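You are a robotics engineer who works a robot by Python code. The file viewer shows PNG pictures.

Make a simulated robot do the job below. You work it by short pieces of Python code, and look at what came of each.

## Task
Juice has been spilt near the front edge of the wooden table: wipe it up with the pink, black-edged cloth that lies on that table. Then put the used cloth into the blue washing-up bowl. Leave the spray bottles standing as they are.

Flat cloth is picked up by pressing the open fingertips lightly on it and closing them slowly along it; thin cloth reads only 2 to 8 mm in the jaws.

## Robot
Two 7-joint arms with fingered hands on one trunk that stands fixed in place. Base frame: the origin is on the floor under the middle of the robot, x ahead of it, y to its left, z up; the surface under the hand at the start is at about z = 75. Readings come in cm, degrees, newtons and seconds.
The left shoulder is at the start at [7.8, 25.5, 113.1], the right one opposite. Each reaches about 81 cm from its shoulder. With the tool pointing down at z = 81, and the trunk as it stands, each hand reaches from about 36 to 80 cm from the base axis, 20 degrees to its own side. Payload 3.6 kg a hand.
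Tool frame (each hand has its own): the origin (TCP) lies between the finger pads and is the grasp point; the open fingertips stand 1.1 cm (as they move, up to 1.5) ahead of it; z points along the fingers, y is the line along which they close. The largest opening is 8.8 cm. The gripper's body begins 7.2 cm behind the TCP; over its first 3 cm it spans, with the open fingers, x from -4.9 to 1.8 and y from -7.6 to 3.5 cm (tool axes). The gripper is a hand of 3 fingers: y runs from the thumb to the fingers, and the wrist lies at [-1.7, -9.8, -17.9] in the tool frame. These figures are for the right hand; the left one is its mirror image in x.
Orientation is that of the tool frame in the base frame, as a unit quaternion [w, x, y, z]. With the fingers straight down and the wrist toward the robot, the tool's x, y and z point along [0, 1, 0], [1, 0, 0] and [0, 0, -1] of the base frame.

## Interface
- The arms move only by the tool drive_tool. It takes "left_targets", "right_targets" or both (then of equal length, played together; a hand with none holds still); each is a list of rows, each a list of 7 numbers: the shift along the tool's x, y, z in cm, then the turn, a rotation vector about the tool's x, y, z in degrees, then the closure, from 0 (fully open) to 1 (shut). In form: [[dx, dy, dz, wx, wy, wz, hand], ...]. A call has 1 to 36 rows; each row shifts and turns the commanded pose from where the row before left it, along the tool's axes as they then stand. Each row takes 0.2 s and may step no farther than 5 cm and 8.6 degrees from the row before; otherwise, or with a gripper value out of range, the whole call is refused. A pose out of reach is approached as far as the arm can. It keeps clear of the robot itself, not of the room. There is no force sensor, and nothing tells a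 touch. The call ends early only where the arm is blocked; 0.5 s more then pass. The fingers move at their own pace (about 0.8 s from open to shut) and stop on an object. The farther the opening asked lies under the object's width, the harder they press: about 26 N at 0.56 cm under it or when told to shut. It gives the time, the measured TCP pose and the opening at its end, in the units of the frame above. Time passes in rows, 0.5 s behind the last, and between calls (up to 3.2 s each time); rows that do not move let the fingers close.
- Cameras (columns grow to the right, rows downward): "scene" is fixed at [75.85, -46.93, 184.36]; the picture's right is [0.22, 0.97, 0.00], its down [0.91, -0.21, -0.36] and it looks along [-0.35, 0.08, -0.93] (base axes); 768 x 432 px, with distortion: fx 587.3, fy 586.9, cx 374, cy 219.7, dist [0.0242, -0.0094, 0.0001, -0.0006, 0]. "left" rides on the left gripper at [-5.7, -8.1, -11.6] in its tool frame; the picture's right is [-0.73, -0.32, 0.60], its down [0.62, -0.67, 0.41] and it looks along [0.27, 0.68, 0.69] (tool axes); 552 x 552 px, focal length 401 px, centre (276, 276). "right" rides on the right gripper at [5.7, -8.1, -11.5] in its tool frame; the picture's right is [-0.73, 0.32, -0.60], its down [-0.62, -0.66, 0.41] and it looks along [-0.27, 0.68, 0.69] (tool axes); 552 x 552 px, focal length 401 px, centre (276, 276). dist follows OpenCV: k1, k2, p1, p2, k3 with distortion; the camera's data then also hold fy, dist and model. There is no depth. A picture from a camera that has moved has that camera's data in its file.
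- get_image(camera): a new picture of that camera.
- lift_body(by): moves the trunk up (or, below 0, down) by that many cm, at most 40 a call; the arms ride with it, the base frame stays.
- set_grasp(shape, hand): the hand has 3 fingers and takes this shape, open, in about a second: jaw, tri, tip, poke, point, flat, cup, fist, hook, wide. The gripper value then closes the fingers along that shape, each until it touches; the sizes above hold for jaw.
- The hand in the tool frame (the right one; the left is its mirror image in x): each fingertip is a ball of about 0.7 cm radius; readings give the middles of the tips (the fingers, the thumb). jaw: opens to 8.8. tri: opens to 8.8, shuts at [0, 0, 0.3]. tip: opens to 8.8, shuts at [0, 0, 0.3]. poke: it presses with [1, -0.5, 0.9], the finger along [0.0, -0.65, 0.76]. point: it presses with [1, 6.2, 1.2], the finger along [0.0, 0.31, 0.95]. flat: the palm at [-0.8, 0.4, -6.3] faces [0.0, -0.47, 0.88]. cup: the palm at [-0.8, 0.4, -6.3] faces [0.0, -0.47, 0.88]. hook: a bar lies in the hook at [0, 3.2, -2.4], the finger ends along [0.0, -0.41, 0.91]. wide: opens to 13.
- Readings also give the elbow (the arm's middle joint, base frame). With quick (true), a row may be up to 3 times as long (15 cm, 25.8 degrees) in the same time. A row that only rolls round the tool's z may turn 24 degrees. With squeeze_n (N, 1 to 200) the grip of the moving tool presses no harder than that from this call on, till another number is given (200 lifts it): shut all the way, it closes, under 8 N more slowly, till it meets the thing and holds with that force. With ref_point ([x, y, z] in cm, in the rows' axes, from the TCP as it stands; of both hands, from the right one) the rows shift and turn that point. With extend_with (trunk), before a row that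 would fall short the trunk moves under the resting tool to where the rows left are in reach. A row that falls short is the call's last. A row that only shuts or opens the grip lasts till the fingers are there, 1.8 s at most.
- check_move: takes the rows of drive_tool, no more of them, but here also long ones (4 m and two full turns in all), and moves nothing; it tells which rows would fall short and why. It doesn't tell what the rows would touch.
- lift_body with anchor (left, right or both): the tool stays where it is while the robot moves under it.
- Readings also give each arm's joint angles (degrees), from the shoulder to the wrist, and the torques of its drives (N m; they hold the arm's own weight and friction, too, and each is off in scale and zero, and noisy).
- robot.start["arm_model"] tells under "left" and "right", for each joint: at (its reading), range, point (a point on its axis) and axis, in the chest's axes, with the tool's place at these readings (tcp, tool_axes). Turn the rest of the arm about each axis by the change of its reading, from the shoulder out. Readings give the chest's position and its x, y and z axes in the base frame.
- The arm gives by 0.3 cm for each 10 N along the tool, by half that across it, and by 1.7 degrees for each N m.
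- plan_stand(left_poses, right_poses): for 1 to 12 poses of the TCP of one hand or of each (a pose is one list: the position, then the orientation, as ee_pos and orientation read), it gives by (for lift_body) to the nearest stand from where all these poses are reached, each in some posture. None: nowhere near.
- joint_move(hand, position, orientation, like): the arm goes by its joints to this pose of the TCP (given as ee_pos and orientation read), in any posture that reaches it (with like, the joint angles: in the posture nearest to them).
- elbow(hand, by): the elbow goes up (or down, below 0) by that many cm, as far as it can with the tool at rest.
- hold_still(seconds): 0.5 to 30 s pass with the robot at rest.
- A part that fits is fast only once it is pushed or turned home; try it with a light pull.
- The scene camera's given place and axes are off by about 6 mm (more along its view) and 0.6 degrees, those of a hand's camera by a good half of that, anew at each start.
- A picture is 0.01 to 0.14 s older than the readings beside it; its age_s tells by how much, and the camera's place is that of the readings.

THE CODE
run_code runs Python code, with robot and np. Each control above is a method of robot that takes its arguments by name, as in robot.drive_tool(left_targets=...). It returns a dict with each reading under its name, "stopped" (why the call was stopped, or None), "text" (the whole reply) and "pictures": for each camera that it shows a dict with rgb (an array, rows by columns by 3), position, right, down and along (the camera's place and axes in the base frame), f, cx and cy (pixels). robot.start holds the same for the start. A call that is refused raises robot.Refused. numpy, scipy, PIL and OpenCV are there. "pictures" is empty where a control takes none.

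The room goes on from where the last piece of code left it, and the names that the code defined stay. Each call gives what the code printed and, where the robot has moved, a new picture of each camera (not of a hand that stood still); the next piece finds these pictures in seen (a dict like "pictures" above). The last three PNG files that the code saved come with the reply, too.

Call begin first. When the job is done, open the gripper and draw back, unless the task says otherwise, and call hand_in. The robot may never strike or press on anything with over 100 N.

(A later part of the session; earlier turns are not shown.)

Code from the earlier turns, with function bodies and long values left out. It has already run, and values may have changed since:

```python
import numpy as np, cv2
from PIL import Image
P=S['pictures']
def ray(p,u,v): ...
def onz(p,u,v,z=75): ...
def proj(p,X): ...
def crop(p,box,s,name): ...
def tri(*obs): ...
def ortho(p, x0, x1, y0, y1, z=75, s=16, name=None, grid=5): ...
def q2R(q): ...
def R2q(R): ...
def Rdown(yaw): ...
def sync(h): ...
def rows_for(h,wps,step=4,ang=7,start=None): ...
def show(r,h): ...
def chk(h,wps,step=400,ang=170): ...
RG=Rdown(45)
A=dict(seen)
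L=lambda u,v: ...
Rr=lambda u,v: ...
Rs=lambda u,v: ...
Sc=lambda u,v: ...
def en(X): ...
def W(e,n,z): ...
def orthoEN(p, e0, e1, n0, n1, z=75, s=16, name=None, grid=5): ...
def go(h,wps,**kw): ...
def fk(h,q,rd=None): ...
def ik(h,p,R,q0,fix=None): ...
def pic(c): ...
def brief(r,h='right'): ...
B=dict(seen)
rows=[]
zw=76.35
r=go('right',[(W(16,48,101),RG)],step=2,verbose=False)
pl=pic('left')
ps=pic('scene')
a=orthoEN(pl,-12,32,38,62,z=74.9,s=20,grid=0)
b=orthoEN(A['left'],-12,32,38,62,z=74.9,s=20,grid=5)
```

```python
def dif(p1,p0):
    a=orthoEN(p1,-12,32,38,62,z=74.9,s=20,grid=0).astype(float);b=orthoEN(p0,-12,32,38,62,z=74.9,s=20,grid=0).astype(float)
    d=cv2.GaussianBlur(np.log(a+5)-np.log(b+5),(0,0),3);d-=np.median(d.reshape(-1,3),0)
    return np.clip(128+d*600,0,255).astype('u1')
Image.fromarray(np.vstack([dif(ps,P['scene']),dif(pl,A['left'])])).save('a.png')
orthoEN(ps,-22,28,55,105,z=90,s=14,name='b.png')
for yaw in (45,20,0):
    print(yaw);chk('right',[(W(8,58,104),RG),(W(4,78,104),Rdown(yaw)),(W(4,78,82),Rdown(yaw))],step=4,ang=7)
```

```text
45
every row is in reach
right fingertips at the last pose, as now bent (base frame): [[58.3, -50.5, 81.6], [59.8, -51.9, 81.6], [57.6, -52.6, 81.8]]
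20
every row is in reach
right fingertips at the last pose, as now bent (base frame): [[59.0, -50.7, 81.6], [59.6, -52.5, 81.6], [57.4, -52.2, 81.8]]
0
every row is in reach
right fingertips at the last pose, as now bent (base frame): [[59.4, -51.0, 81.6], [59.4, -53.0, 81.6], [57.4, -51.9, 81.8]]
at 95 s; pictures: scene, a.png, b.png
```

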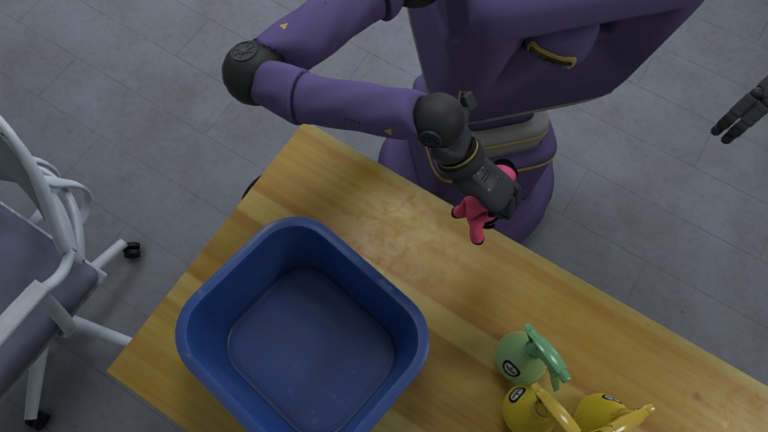

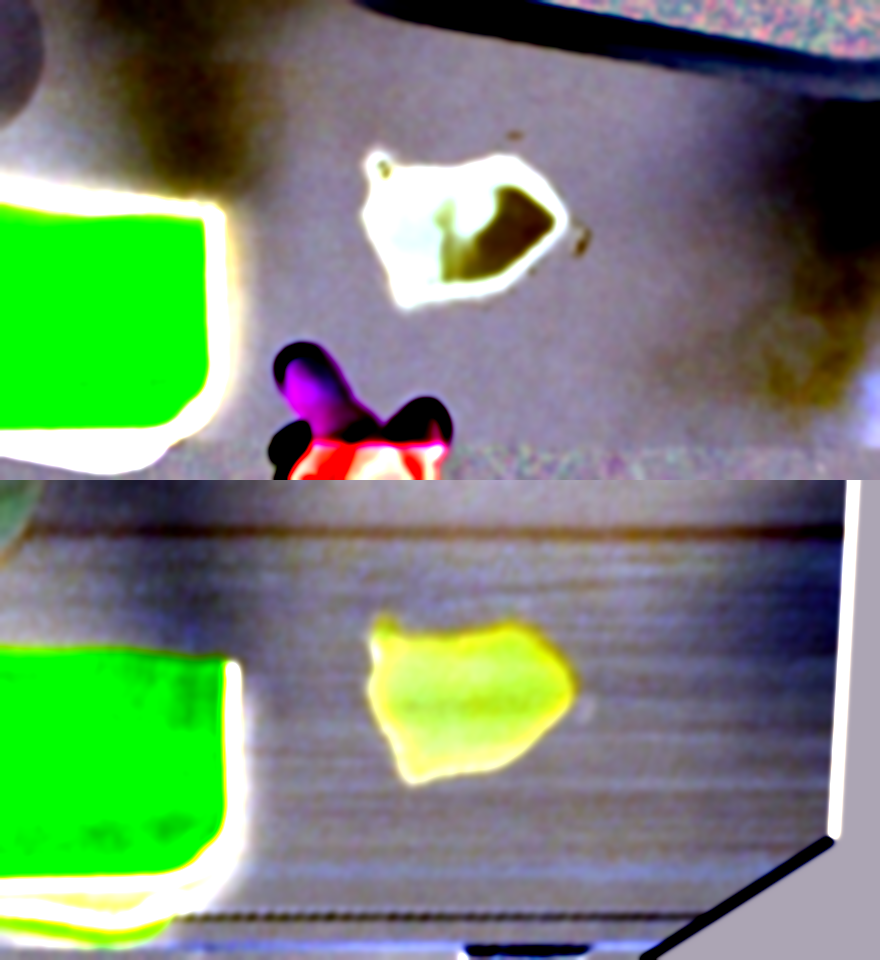

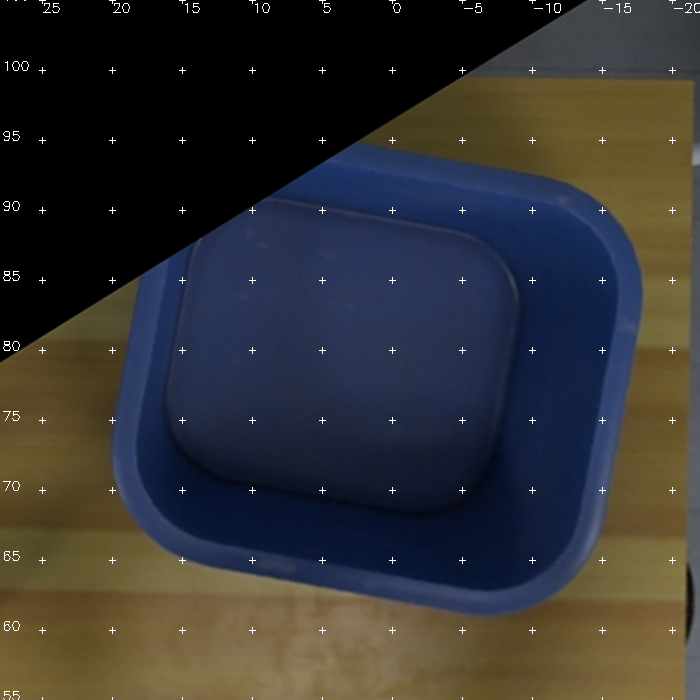

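```python
r=go('right',[(W(12,53,105),RG),(W(3,78,104),RG)],step=2)
r=go('right',[(W(3,78,92),RG)],step=2)
print(en(r['right_elbow']))
```

```text
t 102.5 stop None pos [57.5, -52.6, 104.05] q [-0.001, 0.383, 0.924, -0.001] w 0.7 
  j [97.6, 60.9, -64.7, 50.2, 104.2, -87.0, -54.3] tq [14.11, 1.45, 3.03, 0.1, 0.4, 0.42, 0.12] elb [25.49, -51.58, 114.07] 
  tips [[0.94, 1.08, 0.29], [-1.08, 1.07, 0.29], [0.17, -0.85, 0.11]] chest [6.11, -0.02, 113.24]
  err [-0.07  0.1   0.05]
t 104.2 stop None pos [57.71, -52.79, 91.85] q [-0.002, 0.383, 0.924, -0.001] w 0.7 
  j [81.5, 63.0, -65.6, 53.1, 110.0, -72.8, -60.9] tq [14.14, 6.6, 3.42, -0.14, 0.43, 0.4, 0.08] elb [23.96, -51.93, 109.45] 
  tips [[0.94, 1.08, 0.29], [-1.08, 1.07, 0.29], [0.15, -0.88, 0.12]] chest [6.17, -0.09, 113.37]
  err [ 0.14 -0.09 -0.15]
[-20.1  53.5 109.4]
at 104 s; pictures: scene, right
```

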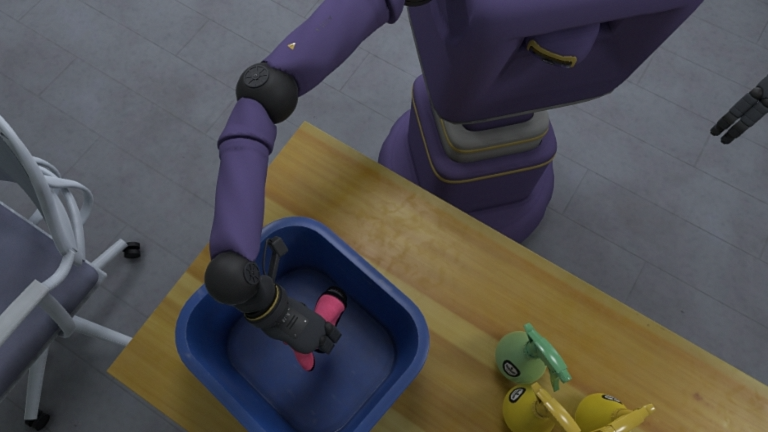

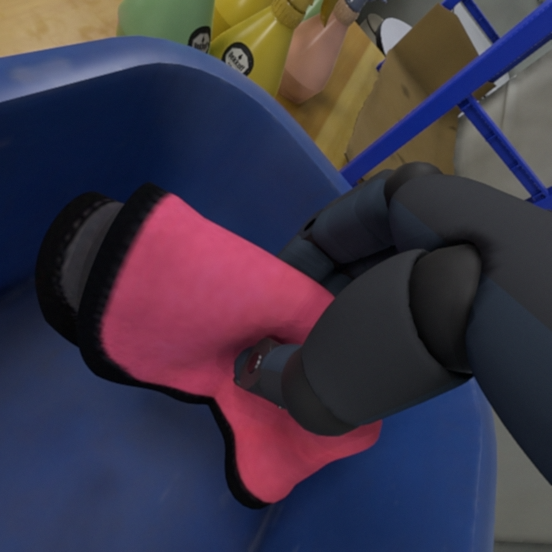

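```python
r=go('right',[(W(3,78.5,84),RG)],step=1.5);print(en(r['right_elbow']))
if r['right_elbow'][2]>100:
    r=go('right',[(W(3,78.5,80.5),RG)],step=1);print(en(r['right_elbow']))
    r=go('right',[(None,None,0.5,1)],verbose=False)
    r=go('right',[(None,None,0.0,1)],verbose=False)
    r=robot.hold_still(seconds=1);last=r;show(r,'right')
```

```text
t 106.4 stop None pos [57.86, -53.0, 84.09] q [-0.001, 0.383, 0.924, -0.001] w 0.7 
  j [74.7, 58.8, -68.1, 45.3, 115.3, -66.0, -70.0] tq [14.2, 7.77, 3.05, -0.43, 0.34, 0.34, 0.07] elb [25.13, -50.51, 106.41] 
  tips [[0.94, 1.08, 0.29], [-1.08, 1.07, 0.29], [0.15, -0.88, 0.12]] chest [6.26, -0.13, 113.21]
  err [-0.06  0.05  0.09]
[-18.2  53.4 106.4]
t 107.9 stop None pos [58.11, -52.8, 80.39] q [-0.001, 0.383, 0.924, -0.001] w 0.7 
  j [71.2, 55.3, -66.6, 39.8, 116.1, -64.4, -74.6] tq [14.19, 8.72, 2.32, -0.46, 0.28, 0.32, 0.13] elb [25.89, -49.68, 104.91] 
  tips [[0.94, 1.08, 0.29], [-1.08, 1.07, 0.29], [0.15, -0.88, 0.12]] chest [6.25, -0.12, 113.21]
  err [ 0.19  0.25 -0.11]
[-17.1  53.3 104.9]
t 110.9 stop None pos [58.09, -52.79, 80.37] q [-0.001, 0.383, 0.924, -0.001] w 8.81 
  j [71.2, 55.3, -66.6, 39.8, 116.1, -64.4, -74.6] tq [14.76, 8.44, 2.52, -0.71, 0.35, 0.28, 0.09] elb [25.89, -49.68, 104.91] 
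  tips [[1.0, 5.17, 0.43], [-0.94, 5.05, 0.38], [-0.02, -5.1, 0.06]] chest [6.25, -0.11, 113.21]
at 111 s; pictures: scene, right
```

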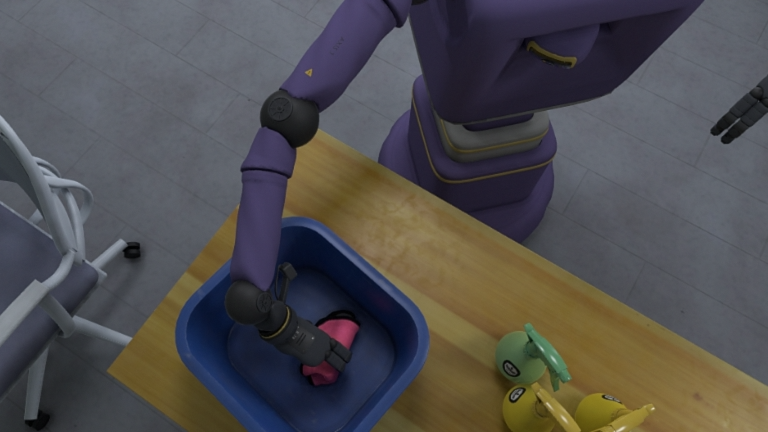

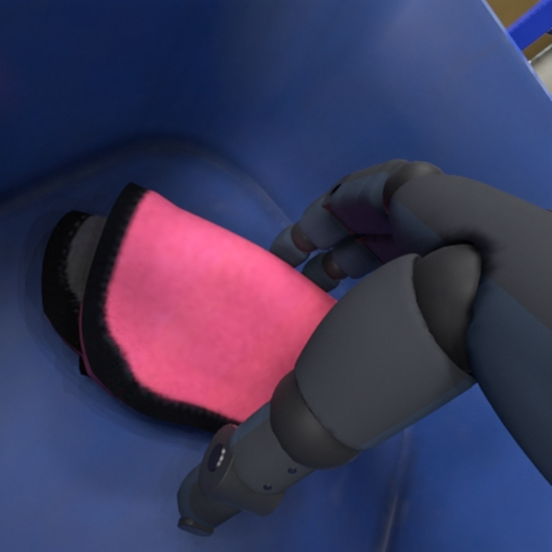

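```python
r=go('right',[(W(3,78.3,104),RG)],step=2)
r=go('right',[([38,-34,108],RG)],step=3)
r=robot.hold_still(seconds=2);last=r
ps=pic('scene');pl=pic('left');pr=pic('right')
Image.fromarray(np.vstack([ps['rgb'],np.clip(np.abs(ps['rgb'].astype(int)-P['scene']['rgb'])*3,0,255).astype('u1')])).save('a.png')
Image.fromarray(np.vstack([orthoEN(pr,-5,42,38,62,z=74.9,s=20,grid=0),orthoEN(ps,-5,42,38,62,z=74.9,s=20,grid=0)])).save('b.png')
```

```text
t 113.7 stop None pos [57.8, -52.87, 103.97] q [-0.001, 0.383, 0.924, -0.001] w 8.81 
  j [97.9, 60.3, -64.6, 48.7, 103.9, -87.4, -55.0] tq [14.41, 0.6, 2.76, -0.19, 0.32, 0.35, 0.05] elb [25.67, -51.35, 114.03] 
  tips [[1.0, 5.17, 0.43], [-0.94, 5.05, 0.38], [-0.02, -5.1, 0.06]] chest [6.24, -0.11, 113.23]
  err [ 0.02  0.04 -0.03]
t 116.3 stop None pos [37.95, -33.79, 107.92] q [0.0, 0.383, 0.924, -0.002] w 8.81 
  j [97.6, 90.8, -60.1, 127.5, 111.0, -75.5, -4.3] tq [5.58, 0.5, 3.03, -3.51, 0.1, 0.5, 0.04] elb [10.35, -56.63, 114.08] 
  tips [[1.0, 5.17, 0.43], [-0.94, 5.05, 0.38], [-0.02, -5.1, 0.06]] chest [6.24, -0.02, 112.97]
  err [-0.05  0.21 -0.08]
at 118 s; pictures: scene, right, a.png, b.png
```

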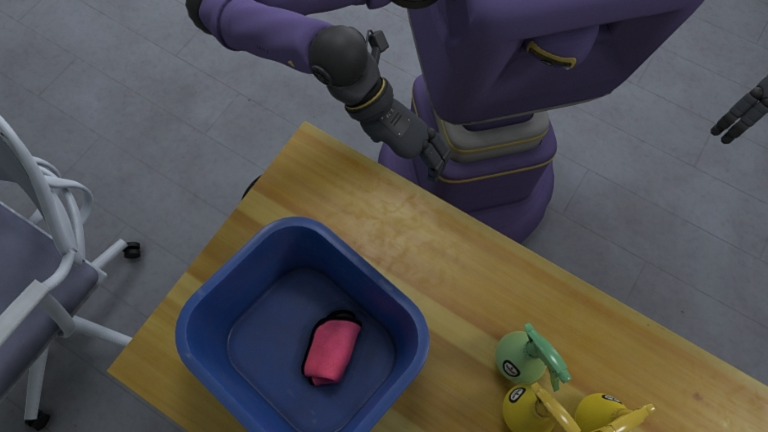

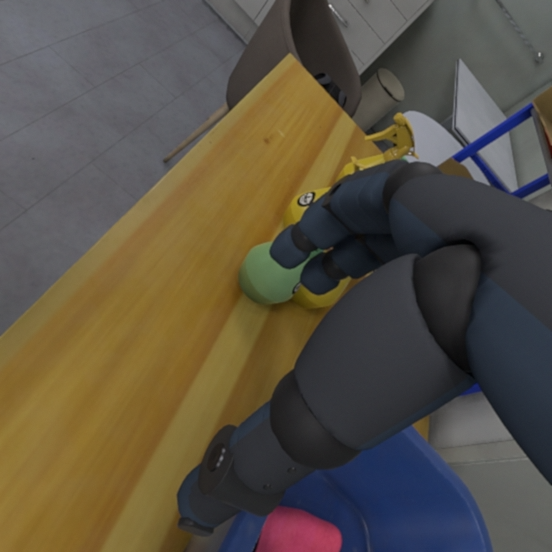

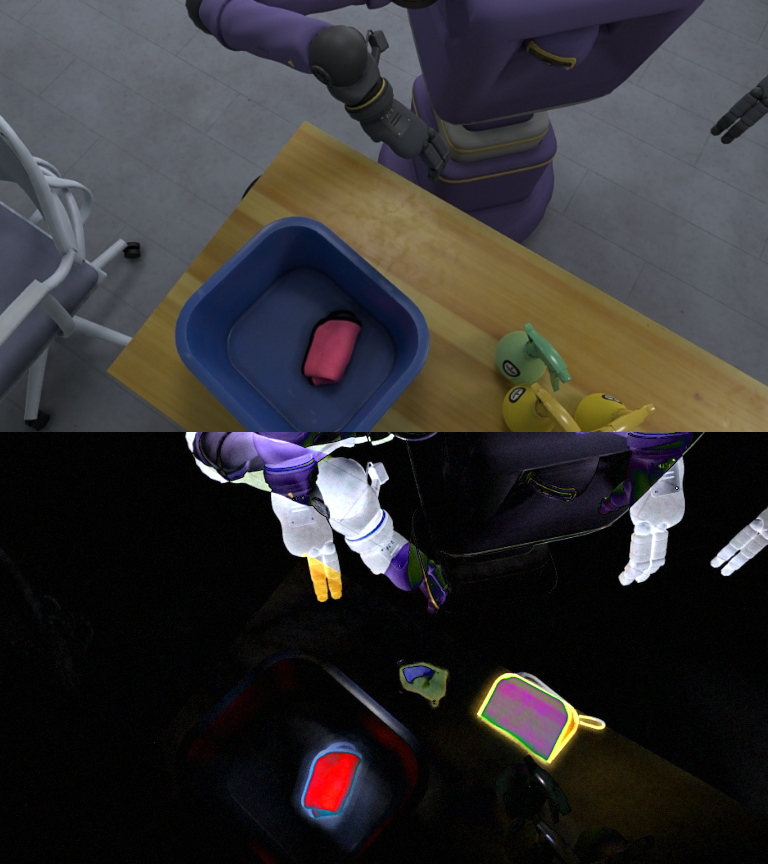

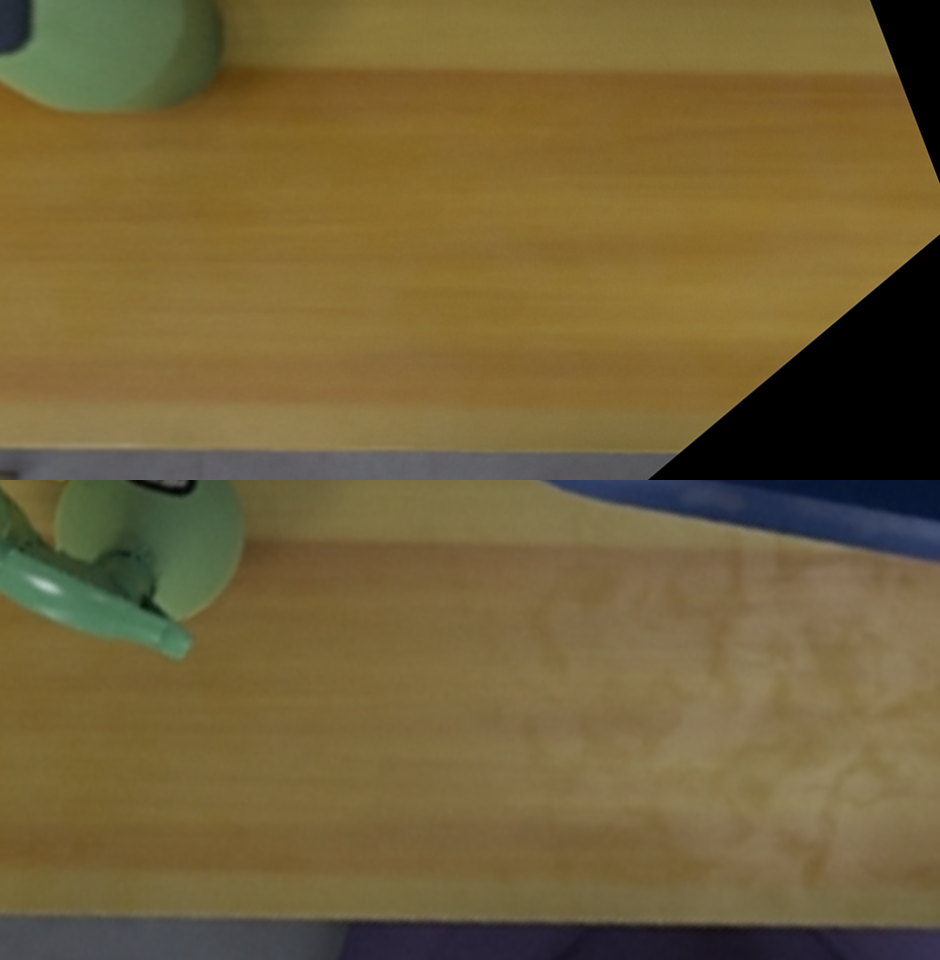

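Request:
hand_in()

```text
Handed in.
```

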